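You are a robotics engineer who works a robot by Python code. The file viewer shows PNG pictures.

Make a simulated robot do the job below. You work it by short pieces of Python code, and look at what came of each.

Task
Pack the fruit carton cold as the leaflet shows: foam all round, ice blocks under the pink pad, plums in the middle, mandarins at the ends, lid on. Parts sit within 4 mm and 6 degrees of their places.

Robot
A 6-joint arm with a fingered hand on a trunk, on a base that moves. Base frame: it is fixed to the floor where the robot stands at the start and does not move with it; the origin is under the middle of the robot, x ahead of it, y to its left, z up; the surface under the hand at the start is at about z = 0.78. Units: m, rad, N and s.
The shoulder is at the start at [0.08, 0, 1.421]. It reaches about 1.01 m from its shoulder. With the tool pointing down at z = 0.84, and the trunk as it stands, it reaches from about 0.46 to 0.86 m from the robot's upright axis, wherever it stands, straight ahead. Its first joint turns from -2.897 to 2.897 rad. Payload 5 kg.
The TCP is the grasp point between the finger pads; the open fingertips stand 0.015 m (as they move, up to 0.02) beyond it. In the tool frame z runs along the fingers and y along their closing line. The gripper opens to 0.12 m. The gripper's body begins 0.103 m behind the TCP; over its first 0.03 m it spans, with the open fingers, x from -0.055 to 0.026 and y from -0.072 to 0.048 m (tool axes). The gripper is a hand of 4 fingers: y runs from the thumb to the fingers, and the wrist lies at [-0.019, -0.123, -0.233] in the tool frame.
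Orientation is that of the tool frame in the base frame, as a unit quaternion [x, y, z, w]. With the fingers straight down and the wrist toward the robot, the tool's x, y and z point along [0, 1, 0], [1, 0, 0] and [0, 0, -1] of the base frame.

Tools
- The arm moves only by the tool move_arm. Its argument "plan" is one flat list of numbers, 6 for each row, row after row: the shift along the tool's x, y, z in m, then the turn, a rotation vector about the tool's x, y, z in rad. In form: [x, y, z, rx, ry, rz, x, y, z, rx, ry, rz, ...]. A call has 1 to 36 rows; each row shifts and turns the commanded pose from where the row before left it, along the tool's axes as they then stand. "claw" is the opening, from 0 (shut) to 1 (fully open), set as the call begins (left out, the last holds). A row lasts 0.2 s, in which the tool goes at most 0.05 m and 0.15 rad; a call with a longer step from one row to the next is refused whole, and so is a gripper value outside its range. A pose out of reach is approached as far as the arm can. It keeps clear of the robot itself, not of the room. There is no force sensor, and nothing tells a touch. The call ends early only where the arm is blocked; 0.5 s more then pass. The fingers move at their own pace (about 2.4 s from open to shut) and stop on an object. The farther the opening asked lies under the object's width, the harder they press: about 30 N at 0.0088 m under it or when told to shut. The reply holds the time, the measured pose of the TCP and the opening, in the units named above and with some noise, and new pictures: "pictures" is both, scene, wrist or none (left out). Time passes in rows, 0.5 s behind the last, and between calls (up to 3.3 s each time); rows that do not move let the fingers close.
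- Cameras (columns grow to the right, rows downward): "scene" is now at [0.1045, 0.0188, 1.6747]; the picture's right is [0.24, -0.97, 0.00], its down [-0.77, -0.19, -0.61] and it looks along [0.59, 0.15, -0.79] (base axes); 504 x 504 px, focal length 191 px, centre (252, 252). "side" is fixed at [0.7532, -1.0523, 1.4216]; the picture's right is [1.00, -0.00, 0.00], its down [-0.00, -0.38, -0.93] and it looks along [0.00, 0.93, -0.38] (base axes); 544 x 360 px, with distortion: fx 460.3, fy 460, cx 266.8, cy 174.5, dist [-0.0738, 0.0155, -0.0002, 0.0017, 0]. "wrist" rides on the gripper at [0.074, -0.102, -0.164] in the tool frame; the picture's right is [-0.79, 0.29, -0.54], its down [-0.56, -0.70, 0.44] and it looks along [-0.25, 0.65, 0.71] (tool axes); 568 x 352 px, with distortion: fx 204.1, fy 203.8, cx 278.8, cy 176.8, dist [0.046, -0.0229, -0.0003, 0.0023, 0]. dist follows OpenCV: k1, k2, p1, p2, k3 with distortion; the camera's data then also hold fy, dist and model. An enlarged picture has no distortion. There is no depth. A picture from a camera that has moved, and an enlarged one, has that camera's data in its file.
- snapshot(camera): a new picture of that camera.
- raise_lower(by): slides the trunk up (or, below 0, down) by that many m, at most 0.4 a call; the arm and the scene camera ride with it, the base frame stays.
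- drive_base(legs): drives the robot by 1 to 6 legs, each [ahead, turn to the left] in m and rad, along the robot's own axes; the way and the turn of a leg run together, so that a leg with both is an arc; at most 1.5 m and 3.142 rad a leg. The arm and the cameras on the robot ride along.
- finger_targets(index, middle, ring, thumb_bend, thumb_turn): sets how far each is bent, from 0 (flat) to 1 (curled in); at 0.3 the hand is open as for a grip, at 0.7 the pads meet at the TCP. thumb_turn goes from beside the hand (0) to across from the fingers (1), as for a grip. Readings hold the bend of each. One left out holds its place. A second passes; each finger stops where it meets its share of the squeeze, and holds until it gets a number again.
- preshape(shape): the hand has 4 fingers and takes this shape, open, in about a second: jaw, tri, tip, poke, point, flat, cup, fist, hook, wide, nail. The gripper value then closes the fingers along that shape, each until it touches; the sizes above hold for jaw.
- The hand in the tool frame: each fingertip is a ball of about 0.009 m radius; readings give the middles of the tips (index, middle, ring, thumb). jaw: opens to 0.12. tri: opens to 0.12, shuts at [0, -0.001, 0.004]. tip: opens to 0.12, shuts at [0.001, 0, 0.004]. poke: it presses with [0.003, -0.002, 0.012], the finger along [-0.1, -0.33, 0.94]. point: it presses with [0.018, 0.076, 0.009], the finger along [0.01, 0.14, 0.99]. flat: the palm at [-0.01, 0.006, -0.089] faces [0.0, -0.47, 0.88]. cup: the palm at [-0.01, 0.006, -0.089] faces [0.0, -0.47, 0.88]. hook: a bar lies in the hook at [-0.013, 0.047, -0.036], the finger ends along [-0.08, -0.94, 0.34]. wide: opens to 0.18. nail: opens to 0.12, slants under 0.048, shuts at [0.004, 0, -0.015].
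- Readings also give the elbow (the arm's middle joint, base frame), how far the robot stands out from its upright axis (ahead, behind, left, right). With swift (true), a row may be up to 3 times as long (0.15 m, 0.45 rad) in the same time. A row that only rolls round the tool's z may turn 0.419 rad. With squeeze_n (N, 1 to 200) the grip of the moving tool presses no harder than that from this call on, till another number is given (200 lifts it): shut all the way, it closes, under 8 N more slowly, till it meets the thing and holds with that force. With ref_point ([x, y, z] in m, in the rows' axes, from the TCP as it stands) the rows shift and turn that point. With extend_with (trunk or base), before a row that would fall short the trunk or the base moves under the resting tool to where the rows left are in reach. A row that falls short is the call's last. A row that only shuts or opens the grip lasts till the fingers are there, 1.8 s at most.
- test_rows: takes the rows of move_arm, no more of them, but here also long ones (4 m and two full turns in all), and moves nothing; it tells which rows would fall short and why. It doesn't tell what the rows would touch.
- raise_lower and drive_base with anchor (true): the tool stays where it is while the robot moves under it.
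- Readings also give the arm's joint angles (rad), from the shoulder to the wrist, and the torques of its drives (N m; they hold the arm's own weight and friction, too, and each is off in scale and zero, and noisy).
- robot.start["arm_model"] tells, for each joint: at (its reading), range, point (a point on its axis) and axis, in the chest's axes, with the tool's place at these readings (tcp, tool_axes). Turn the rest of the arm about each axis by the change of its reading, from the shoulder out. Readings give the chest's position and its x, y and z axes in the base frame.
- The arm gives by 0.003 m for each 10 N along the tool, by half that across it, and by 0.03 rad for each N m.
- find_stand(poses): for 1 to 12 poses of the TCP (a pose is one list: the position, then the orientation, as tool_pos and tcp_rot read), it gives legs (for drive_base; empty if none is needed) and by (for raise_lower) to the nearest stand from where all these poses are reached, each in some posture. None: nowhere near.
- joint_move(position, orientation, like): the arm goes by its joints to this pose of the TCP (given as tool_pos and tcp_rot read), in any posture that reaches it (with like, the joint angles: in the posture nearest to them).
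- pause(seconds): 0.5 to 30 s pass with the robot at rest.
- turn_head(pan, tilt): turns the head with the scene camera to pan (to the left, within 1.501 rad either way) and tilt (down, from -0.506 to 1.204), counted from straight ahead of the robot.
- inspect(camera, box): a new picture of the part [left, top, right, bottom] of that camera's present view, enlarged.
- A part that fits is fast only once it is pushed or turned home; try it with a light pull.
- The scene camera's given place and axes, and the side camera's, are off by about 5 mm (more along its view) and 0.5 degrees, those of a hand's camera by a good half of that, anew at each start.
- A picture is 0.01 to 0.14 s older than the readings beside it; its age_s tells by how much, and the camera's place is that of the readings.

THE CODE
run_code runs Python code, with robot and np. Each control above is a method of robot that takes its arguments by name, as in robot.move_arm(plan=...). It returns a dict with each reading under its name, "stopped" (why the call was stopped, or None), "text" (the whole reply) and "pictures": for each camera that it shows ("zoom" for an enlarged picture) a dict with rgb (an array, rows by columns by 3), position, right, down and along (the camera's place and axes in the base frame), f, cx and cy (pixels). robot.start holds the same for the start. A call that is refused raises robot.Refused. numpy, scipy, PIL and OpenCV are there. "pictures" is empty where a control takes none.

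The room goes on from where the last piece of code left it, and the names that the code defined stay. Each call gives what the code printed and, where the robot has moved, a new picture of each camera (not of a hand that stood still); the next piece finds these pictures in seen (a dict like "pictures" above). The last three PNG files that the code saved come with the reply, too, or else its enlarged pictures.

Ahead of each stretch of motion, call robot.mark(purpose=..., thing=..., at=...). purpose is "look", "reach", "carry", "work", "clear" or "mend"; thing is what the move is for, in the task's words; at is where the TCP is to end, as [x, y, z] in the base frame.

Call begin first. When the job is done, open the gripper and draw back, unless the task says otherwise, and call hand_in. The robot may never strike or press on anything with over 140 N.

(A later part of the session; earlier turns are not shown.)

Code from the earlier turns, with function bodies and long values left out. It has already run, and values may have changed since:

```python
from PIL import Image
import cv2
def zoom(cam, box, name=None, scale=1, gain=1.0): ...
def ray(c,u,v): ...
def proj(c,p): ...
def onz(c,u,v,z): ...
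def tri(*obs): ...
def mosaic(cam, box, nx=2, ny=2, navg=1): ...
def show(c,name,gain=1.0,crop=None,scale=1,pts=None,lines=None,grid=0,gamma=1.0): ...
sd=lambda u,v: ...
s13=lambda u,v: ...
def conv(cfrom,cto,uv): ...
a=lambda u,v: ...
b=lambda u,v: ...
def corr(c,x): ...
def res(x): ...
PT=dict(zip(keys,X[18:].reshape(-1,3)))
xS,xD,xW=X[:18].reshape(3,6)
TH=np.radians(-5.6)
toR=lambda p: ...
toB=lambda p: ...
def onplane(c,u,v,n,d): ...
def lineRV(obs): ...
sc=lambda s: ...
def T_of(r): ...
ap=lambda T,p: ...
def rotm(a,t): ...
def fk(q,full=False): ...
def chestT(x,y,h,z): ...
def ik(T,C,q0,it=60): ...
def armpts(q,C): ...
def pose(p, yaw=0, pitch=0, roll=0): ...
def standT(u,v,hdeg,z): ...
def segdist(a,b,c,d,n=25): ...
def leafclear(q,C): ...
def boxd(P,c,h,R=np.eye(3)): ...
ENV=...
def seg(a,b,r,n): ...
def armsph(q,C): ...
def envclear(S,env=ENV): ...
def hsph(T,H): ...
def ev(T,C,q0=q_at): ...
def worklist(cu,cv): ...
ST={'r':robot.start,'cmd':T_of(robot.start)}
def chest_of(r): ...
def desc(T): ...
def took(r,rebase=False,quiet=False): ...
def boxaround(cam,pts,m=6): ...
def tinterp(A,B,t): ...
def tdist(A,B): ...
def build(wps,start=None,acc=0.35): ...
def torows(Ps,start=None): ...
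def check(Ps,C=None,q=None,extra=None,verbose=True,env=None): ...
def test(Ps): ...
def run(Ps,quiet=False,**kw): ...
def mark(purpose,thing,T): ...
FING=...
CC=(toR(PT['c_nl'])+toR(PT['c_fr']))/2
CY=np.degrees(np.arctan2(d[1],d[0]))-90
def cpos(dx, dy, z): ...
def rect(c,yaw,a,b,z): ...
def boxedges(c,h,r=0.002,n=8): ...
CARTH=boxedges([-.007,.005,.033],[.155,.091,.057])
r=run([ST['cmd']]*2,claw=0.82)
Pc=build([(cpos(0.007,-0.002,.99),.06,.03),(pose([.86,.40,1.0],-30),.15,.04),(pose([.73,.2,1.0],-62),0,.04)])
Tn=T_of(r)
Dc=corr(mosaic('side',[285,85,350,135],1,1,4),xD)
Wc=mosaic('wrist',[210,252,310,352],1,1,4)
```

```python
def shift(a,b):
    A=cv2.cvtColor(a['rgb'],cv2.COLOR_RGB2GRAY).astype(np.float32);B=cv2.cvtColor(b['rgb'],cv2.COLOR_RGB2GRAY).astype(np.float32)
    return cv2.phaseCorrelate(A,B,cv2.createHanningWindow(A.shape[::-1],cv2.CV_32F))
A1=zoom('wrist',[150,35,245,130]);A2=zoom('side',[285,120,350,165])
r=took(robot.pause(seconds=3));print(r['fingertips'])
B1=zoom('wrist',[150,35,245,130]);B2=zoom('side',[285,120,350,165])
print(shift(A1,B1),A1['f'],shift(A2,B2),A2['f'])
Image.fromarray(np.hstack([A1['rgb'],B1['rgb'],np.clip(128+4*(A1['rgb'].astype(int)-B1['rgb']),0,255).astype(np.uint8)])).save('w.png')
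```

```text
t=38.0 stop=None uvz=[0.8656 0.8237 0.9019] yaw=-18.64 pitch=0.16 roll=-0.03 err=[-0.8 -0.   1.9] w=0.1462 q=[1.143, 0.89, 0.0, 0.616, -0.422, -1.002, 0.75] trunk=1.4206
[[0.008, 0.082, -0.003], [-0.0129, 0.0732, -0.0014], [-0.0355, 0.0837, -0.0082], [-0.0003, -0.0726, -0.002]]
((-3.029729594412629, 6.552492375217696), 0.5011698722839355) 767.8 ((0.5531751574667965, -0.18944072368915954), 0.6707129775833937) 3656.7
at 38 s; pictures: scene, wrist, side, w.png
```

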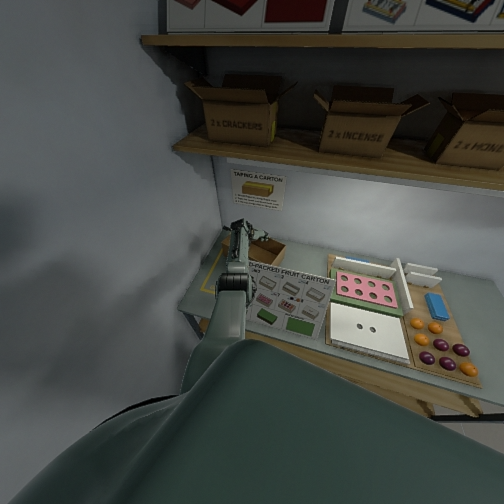

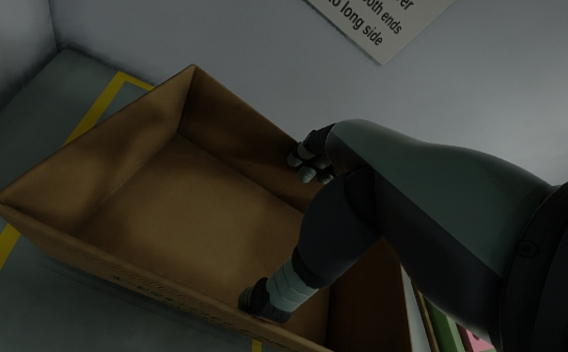

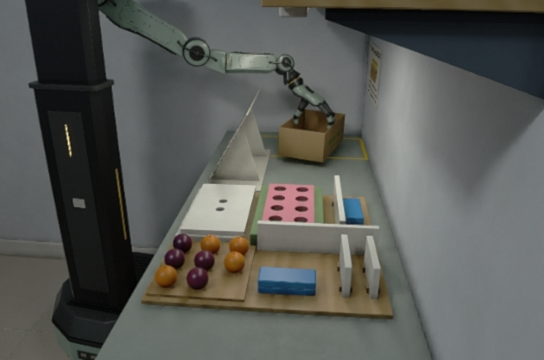

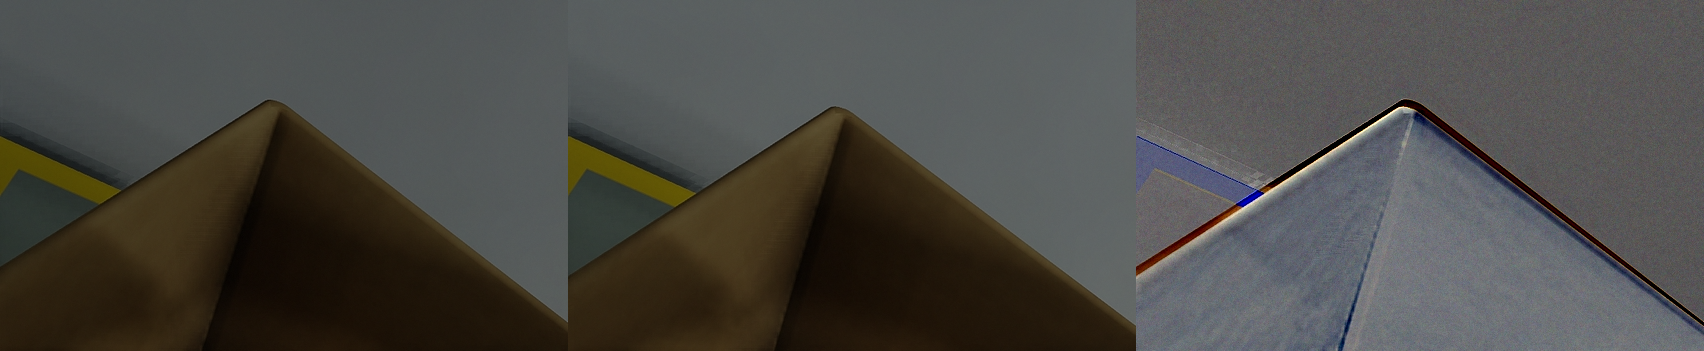

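```python
C2=chest_of(ST['r']);C2[2,3]-=0.022
check([cpos(0.007,0,.851)],C2)
mark('mend','carton',cpos(0.007,0,.851))
r=robot.raise_lower(by=-0.022);ST['cmd'][2,3]-=0.022;took(r)
r=run(build([(cpos(0.007,-0.002,.872),0,.01)]))
r=run([ST['cmd']]*2+build([(cpos(0.007,0,.851),0,.012)]),claw=0.57)
print(r['fingertips'])
r=run([ST['cmd']]*2,claw=0.80,squeeze_n=25)
print(r['fingertips'])
Dc=corr(mosaic('side',[230,30,370,175],2,2,2),xD);show(Dc,'d.png',1.3,scale=1.4,grid=100,lines=rect(CC+[.004,-.001,0],CY,.18,.308,.8915),pts=ap(T_of(r),r['fingertips']))
```

```text
rows=1 ikerr=0.0000 elbow=[0.39,0.39] wrist=-0.86 j7=[0.84,0.84] sh=0.96 {'leaflet': 0.02}
t=39.0 stop=None uvz=[0.8661 0.8241 0.8794] yaw=-18.64 pitch=0.16 roll=-0.03 err=[-0.2  0.3  1.4] w=0.1462 q=[1.143, 0.892, 0.0, 0.611, -0.422, -0.997, 0.752] trunk=1.3998
t=40.1 stop=None uvz=[0.8654 0.8225 0.8728] yaw=-18.74 pitch=-0.10 roll=-0.06 err=[-0.9 -1.3  0.8] w=0.1462 q=[1.141, 0.894, 0.0, 0.586, -0.435, -0.974, 0.768] trunk=1.3998
t=41.9 stop=None uvz=[0.8675 0.8223 0.8515] yaw=-18.64 pitch=0.25 roll=0.03 err=[-0.7 -0.8  0.5] w=0.1028 q=[1.145, 0.97, 0.0, 0.365, -0.478, -0.845, 0.841] trunk=1.3997
[[0.0084, 0.0585, 0.0051], [-0.0139, 0.0586, 0.0058], [-0.0352, 0.0609, 0.0004], [0.0002, -0.0569, 0.0052]]
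t=43.6 stop=None uvz=[0.8671 0.8221 0.8512] yaw=-18.64 pitch=0.32 roll=-0.07 err=[-1.1 -1.   0.2] w=0.1405 q=[1.145, 0.97, 0.0, 0.367, -0.475, -0.846, 0.84] trunk=1.3998
[[0.0079, 0.0773, -0.0014], [-0.014, 0.0726, 0.001], [-0.035, 0.0819, -0.0066], [-0.0006, -0.0701, -0.0008]]
at 44 s; pictures: scene, wrist, side, d.png
```

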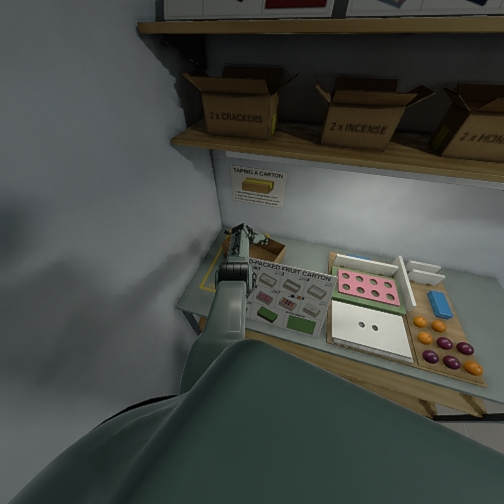

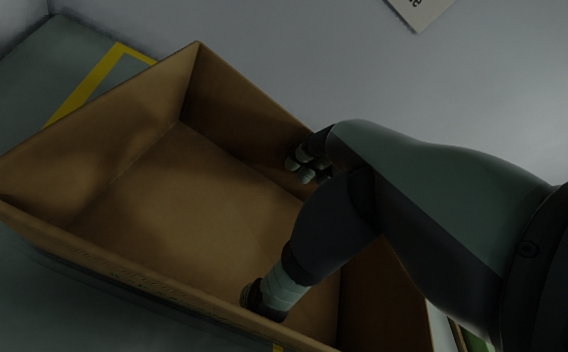

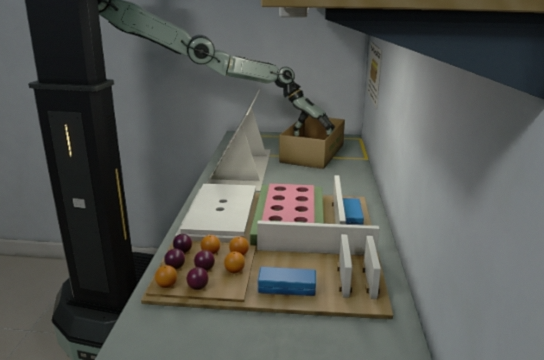

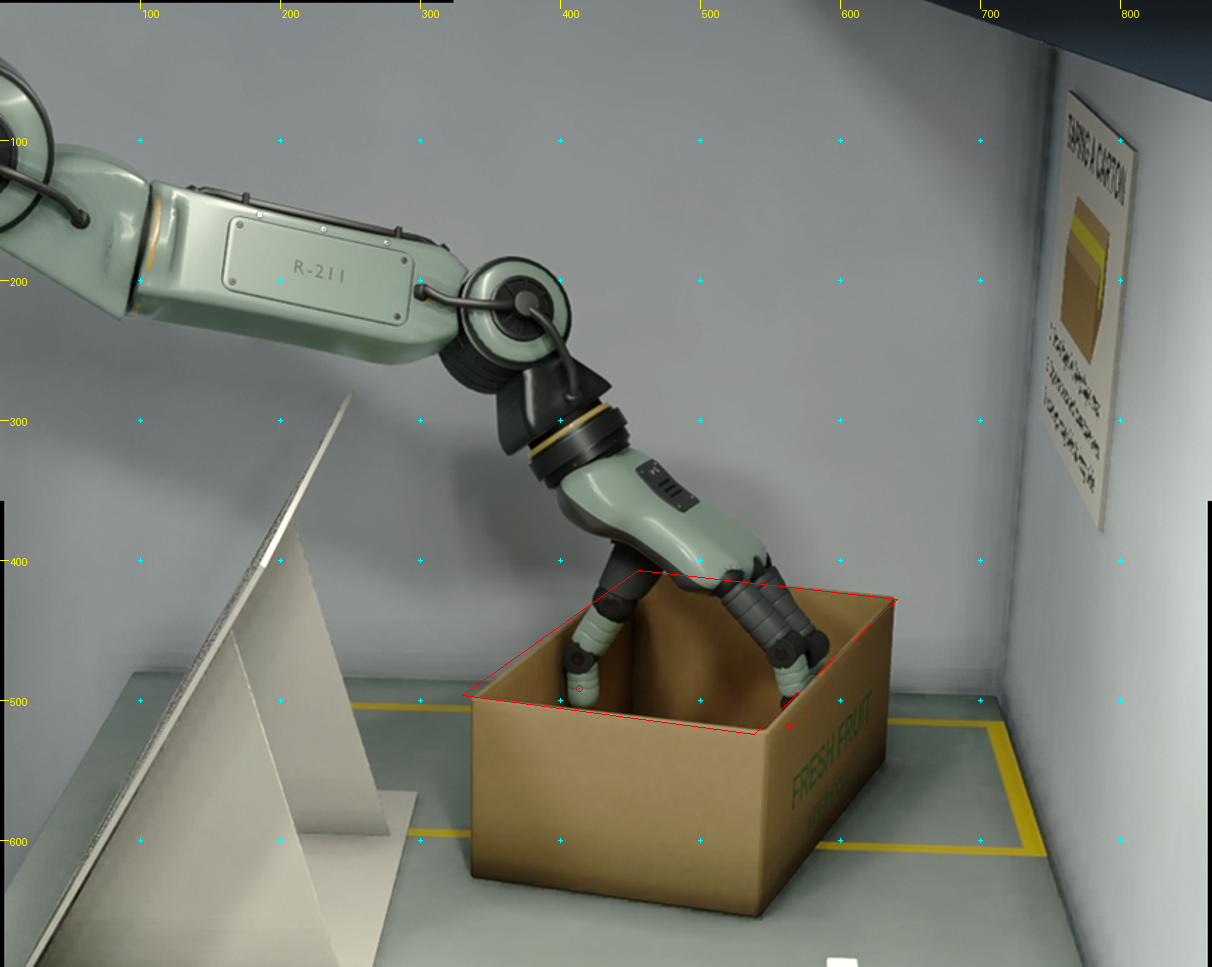

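```python
CARTH=boxedges([-.007,.005,.018],[.155,.091,.058])
A1=zoom('wrist',[150,15,245,110])
Pc=build([(cpos(0.007,0,.95),.08,.025),(pose([.868,.60,.985],-22),0,.035)])
check(Pc,extra=CARTH)
mark('carry','carton',pose([.71,-.33,.851],-90))
r=run(Pc);print(r['fingertips'])
B1=zoom('wrist',[150,15,245,110])
Image.fromarray(np.clip(np.hstack([A1['rgb'],B1['rgb']])*1.7,0,255).astype(np.uint8)).save('w.png')
```

```text
rows=12 ikerr=0.0000 elbow=[0.47,1.10] wrist=-1.29 j7=[0.34,0.81] sh=0.79 {'leaflet': 0.025, 'brace': 0.046, 'wall': 0.079, 'table': 0.003, 'parts': 0.044}
t=46.5 stop=None uvz=[0.869  0.598  0.9864] yaw=-21.88 pitch=0.31 roll=-0.08 err=[ 1.  -2.   1.4] w=0.1398 q=[1.47, 0.808, 0.0, 1.089, -0.215, -1.293, 0.34] trunk=1.3997
[[0.0076, 0.0794, -0.0025], [-0.0134, 0.0719, 0.0004], [-0.035, 0.0802, -0.0075], [-0.0008, -0.073, -0.0006]]
at 47 s; pictures: scene, wrist, side, w.png
```

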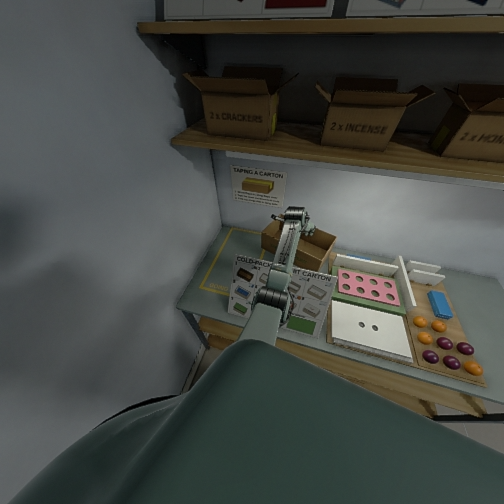

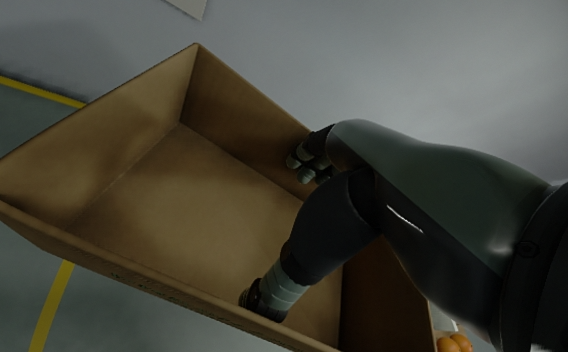

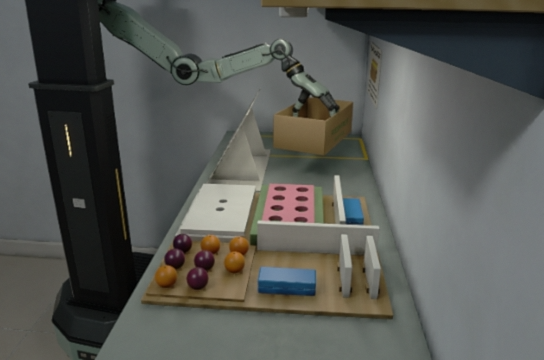

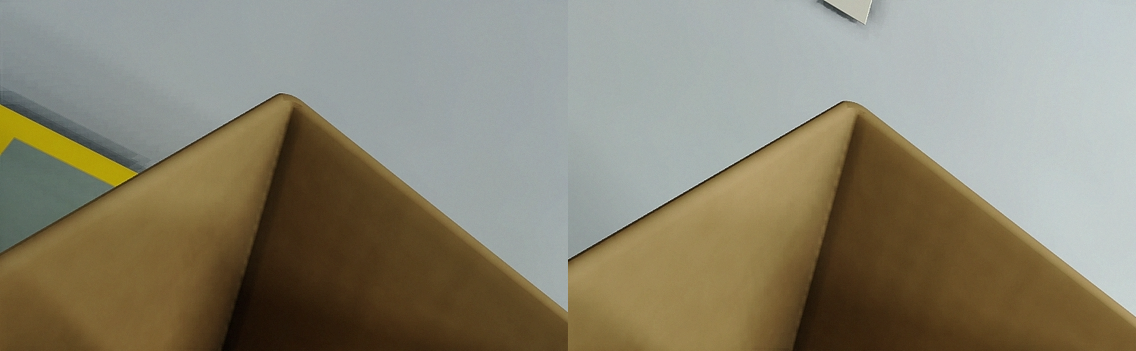

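```python
Pc=build([(pose([.855,.38,.99],-42),.12,.04),(pose([.745,.24,.99],-75),0,.04)])
check(Pc,extra=CARTH);test(Pc)
r=run(Pc);print(r['fingertips'])
C1=zoom('wrist',[150,15,245,110])
Image.fromarray(np.clip(np.hstack([B1['rgb'],C1['rgb']])*1.7,0,255).astype(np.uint8)).save('w.png')
```

```text
rows=13 ikerr=0.0000 elbow=[0.99,1.10] wrist=-1.42 j7=[0.34,0.81] sh=0.80 {'leaflet': 0.046, 'brace': 0.043, 'wall': 0.07, 'parts': 0.038}
test: every row is in reach
fingertips at the last pose, as now bent (base frame): [[0.786, 0.088, 0.994], [0.764, 0.092, 0.991], [0.743, 0.081, 0.998], [0.752, 0.237, 0.992]]
t=49.6 stop=None uvz=[0.7454 0.2397 0.9891] yaw=-74.88 pitch=0.12 roll=-0.10 err=[ 0.4 -0.3 -0.9] w=0.1398 q=[1.894, 0.86, 0.0, 0.997, -0.473, -1.414, 0.813] trunk=1.3997
[[0.0076, 0.0794, -0.0025], [-0.0134, 0.0719, 0.0004], [-0.035, 0.0802, -0.0075], [-0.0008, -0.073, -0.0006]]
at 50 s; pictures: scene, wrist, side, w.png
```

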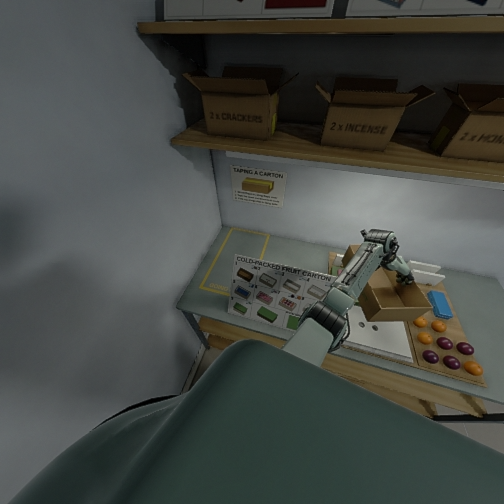

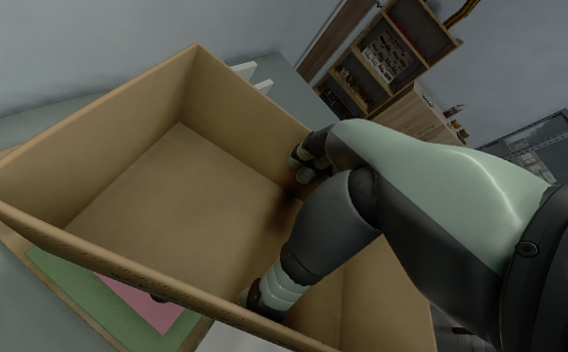

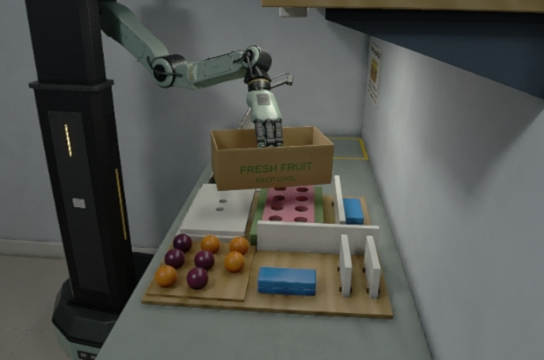

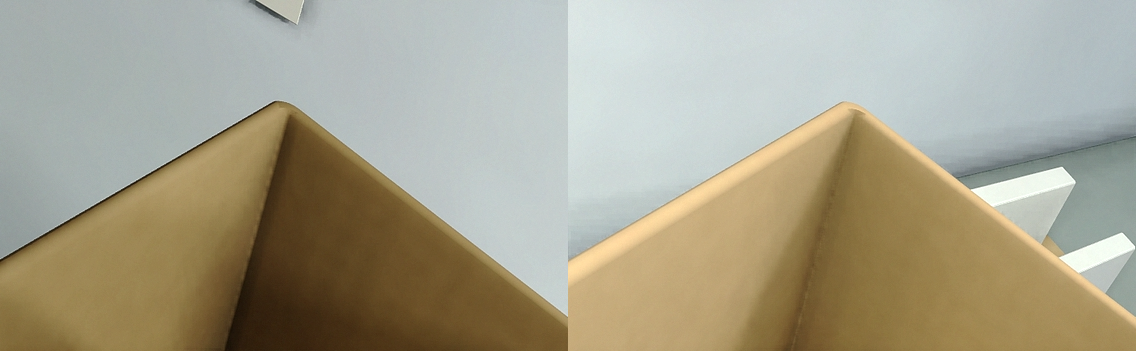

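```python
def base_of(r):
    C=chest_of(r);return np.r_[toR(C[:3,3])[:2],np.degrees(np.arctan2(C[1,0],C[0,0])-TH),C[2,3]]
print(base_of(ST['r']))
r=took(robot.drive_base(legs=[[-0.58,0]]),True);b=base_of(r);print(b,r['fingertips'])
tgt=np.array([0.15,0.0]);print('dir',np.degrees(np.arctan2(*(tgt-b[:2])[::-1])))
r=took(robot.drive_base(legs=[[0,float(-np.radians(b[2]))],[float(0.15-b[0]),0]],anchor=True),True);print(base_of(r),r['fingertips'],r['text'].split('\n')[-1])
```

```text
[ 0.0833  0.5724 81.9612  1.3997]
t=53.1 stop=None uvz=[ 0.6698 -0.3348  0.9893] yaw=-74.30 pitch=0.23 roll=0.02 err=[0. 0. 0.] w=0.1398 q=[1.894, 0.862, 0.0, 0.995, -0.473, -1.414, 0.813] trunk=1.3989
[ 0.0027 -0.0096 82.4671  1.3989] [[0.0076, 0.0794, -0.0025], [-0.0134, 0.0719, 0.0004], [-0.035, 0.0802, -0.0075], [-0.0008, -0.073, -0.0006]]
dir 3.7213889544417
t=68.3 stop=None uvz=[ 0.6709 -0.3327  0.9901] yaw=-74.19 pitch=0.24 roll=-0.09 err=[0. 0. 0.] w=0.1398 q=[0.487, 0.314, 0.0, 1.991, -0.457, -1.798, 0.576] trunk=1.3998
[ 0.1529 -0.0094 -0.6516  1.3998] [[0.0076, 0.0794, -0.0025], [-0.0134, 0.0719, 0.0004], [-0.0352, 0.0813, -0.0077], [-0.0008, -0.073, -0.0006]] head pan, tilt: [-1.152, 0.852]
at 68 s; pictures: scene, wrist, side
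```

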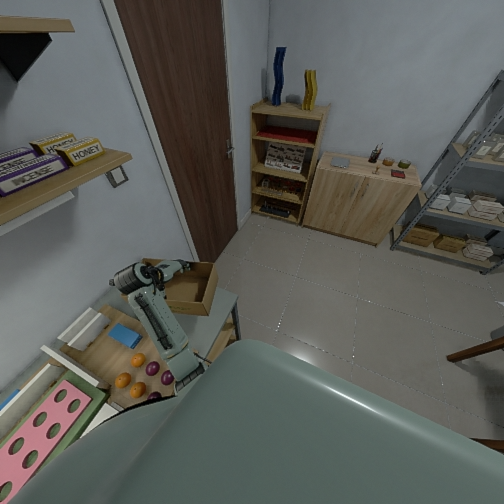

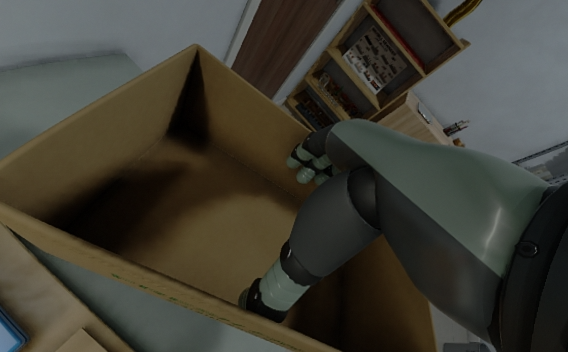

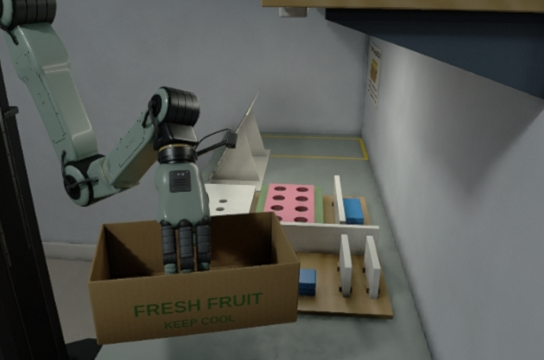

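```python
r=took(robot.turn_head(pan=-0.2,tilt=1.0),quiet=True)
Pc=build([(pose([.727,-.32,.93],-90),.05,.04),(pose([.727,-.32,.872],-90),.01,.03),(pose([.727,-.32,.8515],-90),0,.01)])
ENV['parts']=([.77,.1,.81],[.27,.293,.02],np.eye(3))
check(Pc,extra=CARTH);test(Pc)
mark('carry','carton',Pc[-1])
r=run(Pc);print(r['fingertips'])
Dc=corr(mosaic('side',[100,200,400,360],2,2,1),xD);show(Dc,'d.png',1.3,scale=1.2,grid=100,lines=rect([.72,-.325],-90,.18,.308,.8915)+rect([.72,-.325],-90,.18,.308,.78))
```

```text
rows=8 ikerr=0.0000 elbow=[1.50,1.96] wrist=-1.79 j7=[0.62,1.11] sh=0.32 {'table': -0.006, 'parts': 0.039}
test: every row is in reach
fingertips at the last pose, as now bent (base frame): [[0.692, -0.47, 0.855], [0.672, -0.46, 0.852], [0.649, -0.466, 0.859], [0.698, -0.317, 0.853]]
t=72.0 stop=None uvz=[ 0.7259 -0.3209  0.8524] yaw=-90.02 pitch=-0.10 roll=0.23 err=[-1.1 -0.9  0.9] w=0.1398 q=[0.367, 0.342, 0.0, 1.506, -0.593, -1.573, 1.108] trunk=1.4007
[[0.0076, 0.0794, -0.0025], [-0.0134, 0.0719, 0.0004], [-0.0352, 0.0813, -0.0077], [-0.0008, -0.073, -0.0006]]
at 72 s; pictures: scene, wrist, side, d.png
```

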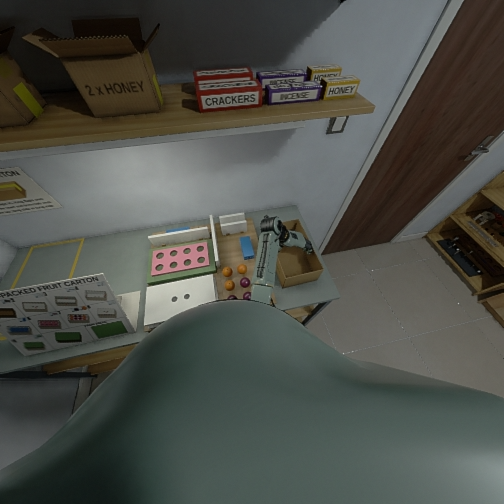

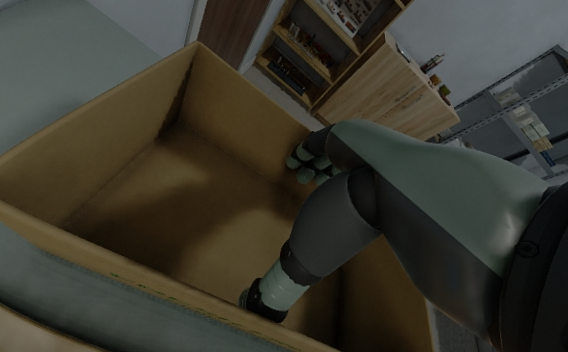

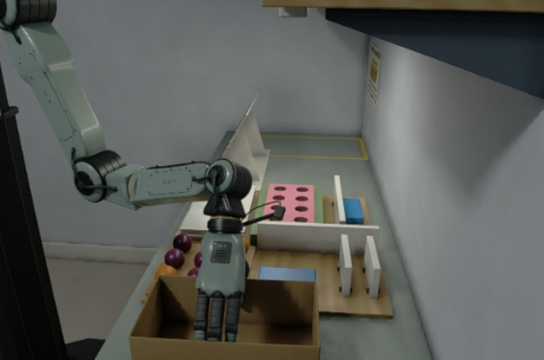

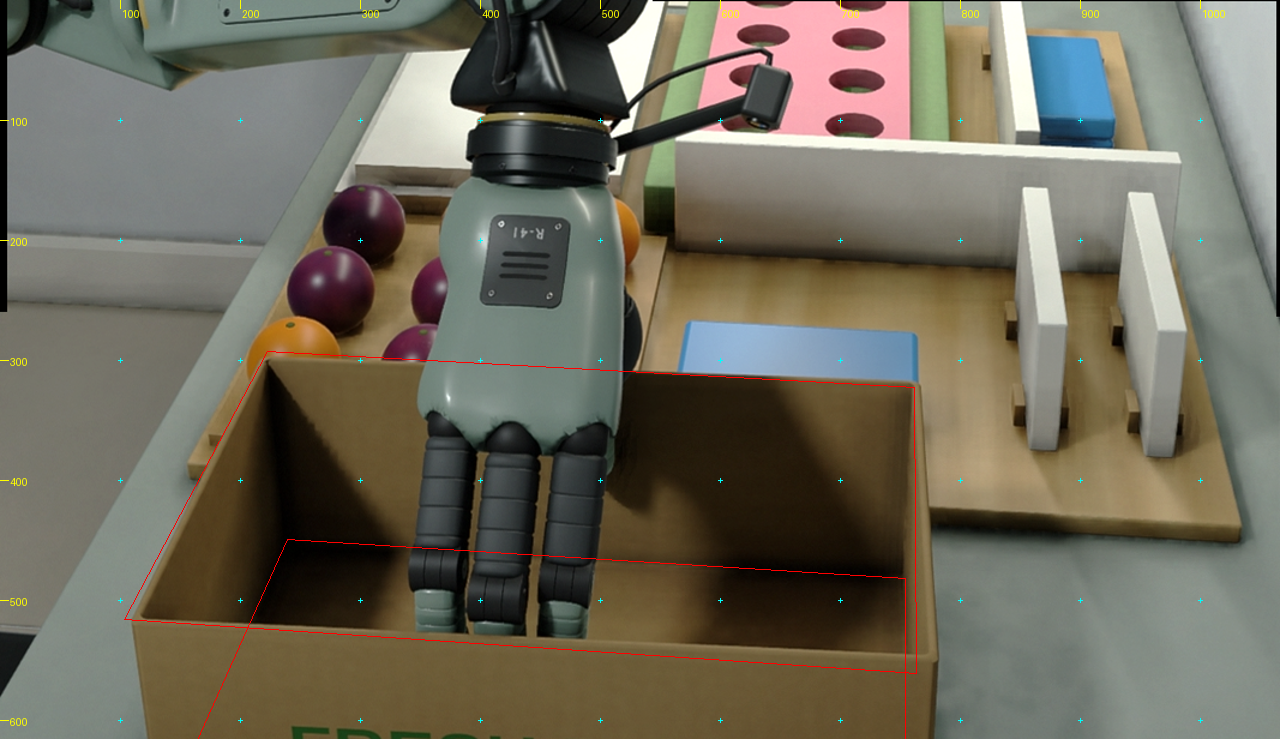

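```python
mark('clear','carton',pose([.727,-.32,.95],-90))
r=took(robot.preshape(shape='tip'));print(r['fingertips'],r['bend'])
HP={'tip_open':(r['fingertips'],r['bend'])}
FH=(toR(PT['fo_h1'])+toR(PT['fo_h2']))/2;print(FH)
Pm=build([(pose([.727,-.32,.95],-90),.05,.04),(pose([.68,-.08,.97],-10),.15,.046),(pose([.61,.19,.93],75),.05,.046),(pose([FH[0],FH[1],.865],90.9),0,.03)])
check(Pm,extra=FING);test(Pm)
```

```text
t=72.9 stop=None uvz=[ 0.726  -0.3208  0.8528] yaw=-90.13 pitch=-0.11 roll=0.12 err=[-1.  -0.8  1.3] w=0.1123 q=[0.365, 0.342, 0.0, 1.506, -0.595, -1.573, 1.108] trunk=1.4007
[[0.0003, 0.0693, 0.0028], [-0.0118, -0.0026, -0.0544], [-0.0332, -0.009, -0.0618], [-0.0004, -0.0695, 0.0023]] [0.3, 0.92, 0.93, 0.25, 0.97]
[0.604  0.2228 0.8203]
rows=28 ikerr=0.0000 elbow=[1.52,2.30] wrist=-1.80 j7=[-1.13,1.09] sh=-0.01 {'table': 0.064, 'parts': 0.017}
test: every row is in reach
fingertips at the last pose, as now bent (base frame): [[0.63, 0.232, 0.862], [0.634, 0.158, 0.92], [0.656, 0.152, 0.93], [0.618, 0.094, 0.863]]
at 73 s; pictures: scene, wrist, side
```

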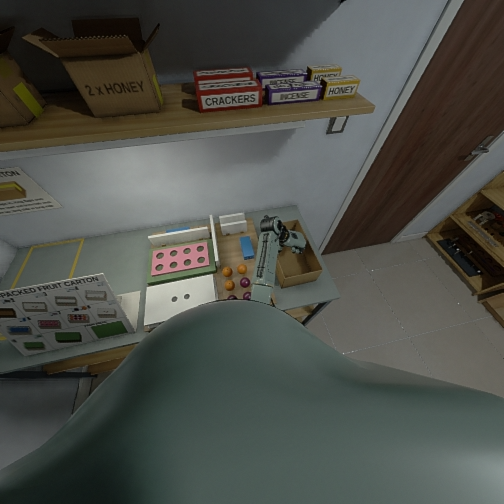

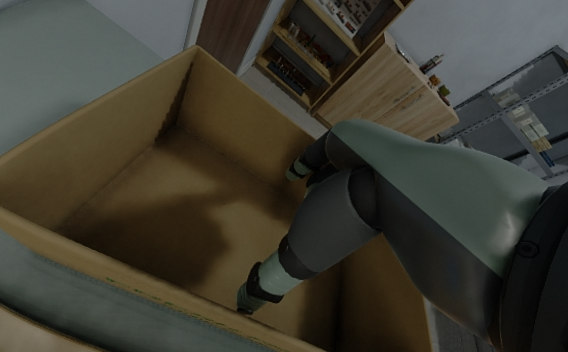

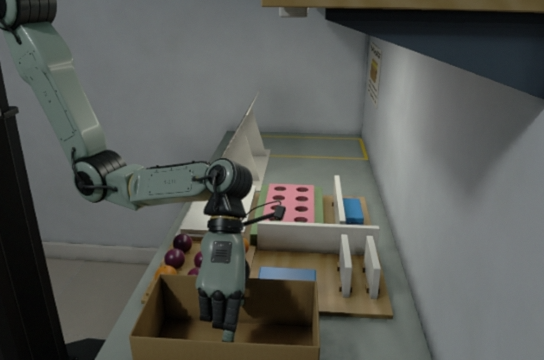

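```python
def wmos(box=[0,0,380,352],nx=3,ny=3,navg=1):
    c=mosaic('wrist',box,nx,ny,navg);c['T']=T_of(ST['r']);return c
W4=wmos();show(W4,'w4.png',1.8,grid=100)
mark('reach','foam floor plate',pose([FH[0],FH[1],.818],90.9))
r=run(Pm,claw=0.28);print(r['fingertips'],r['bend'])
W5=wmos();show(W5,'w5.png',1.0,grid=100,pts=list(ap(W5['T'],r['fingertips']))+[PT['fo_h1'],PT['fo_h2']])
S7=mosaic('scene',[205,200,335,310],2,2,2);show(S7,'s7.png',1.8,scale=1.4,grid=100)
```

```text
t=79.1 stop=None uvz=[0.6058 0.2239 0.8659] yaw=90.90 pitch=0.11 roll=-0.00 err=[1.8 1.1 0.9] w=0.0331 q=[-0.284, 0.108, 0.0, 1.869, 0.63, -1.747, -1.122] trunk=1.4007
[[0.0007, 0.0261, 0.0047], [-0.0113, -0.004, -0.0543], [-0.0325, -0.008, -0.0659], [-0.0001, -0.0274, 0.0042]] [0.58, 0.93, 0.95, 0.59, 1.0]
at 79 s; pictures: scene, wrist, side, w4.png, w5.png, s7.png
```

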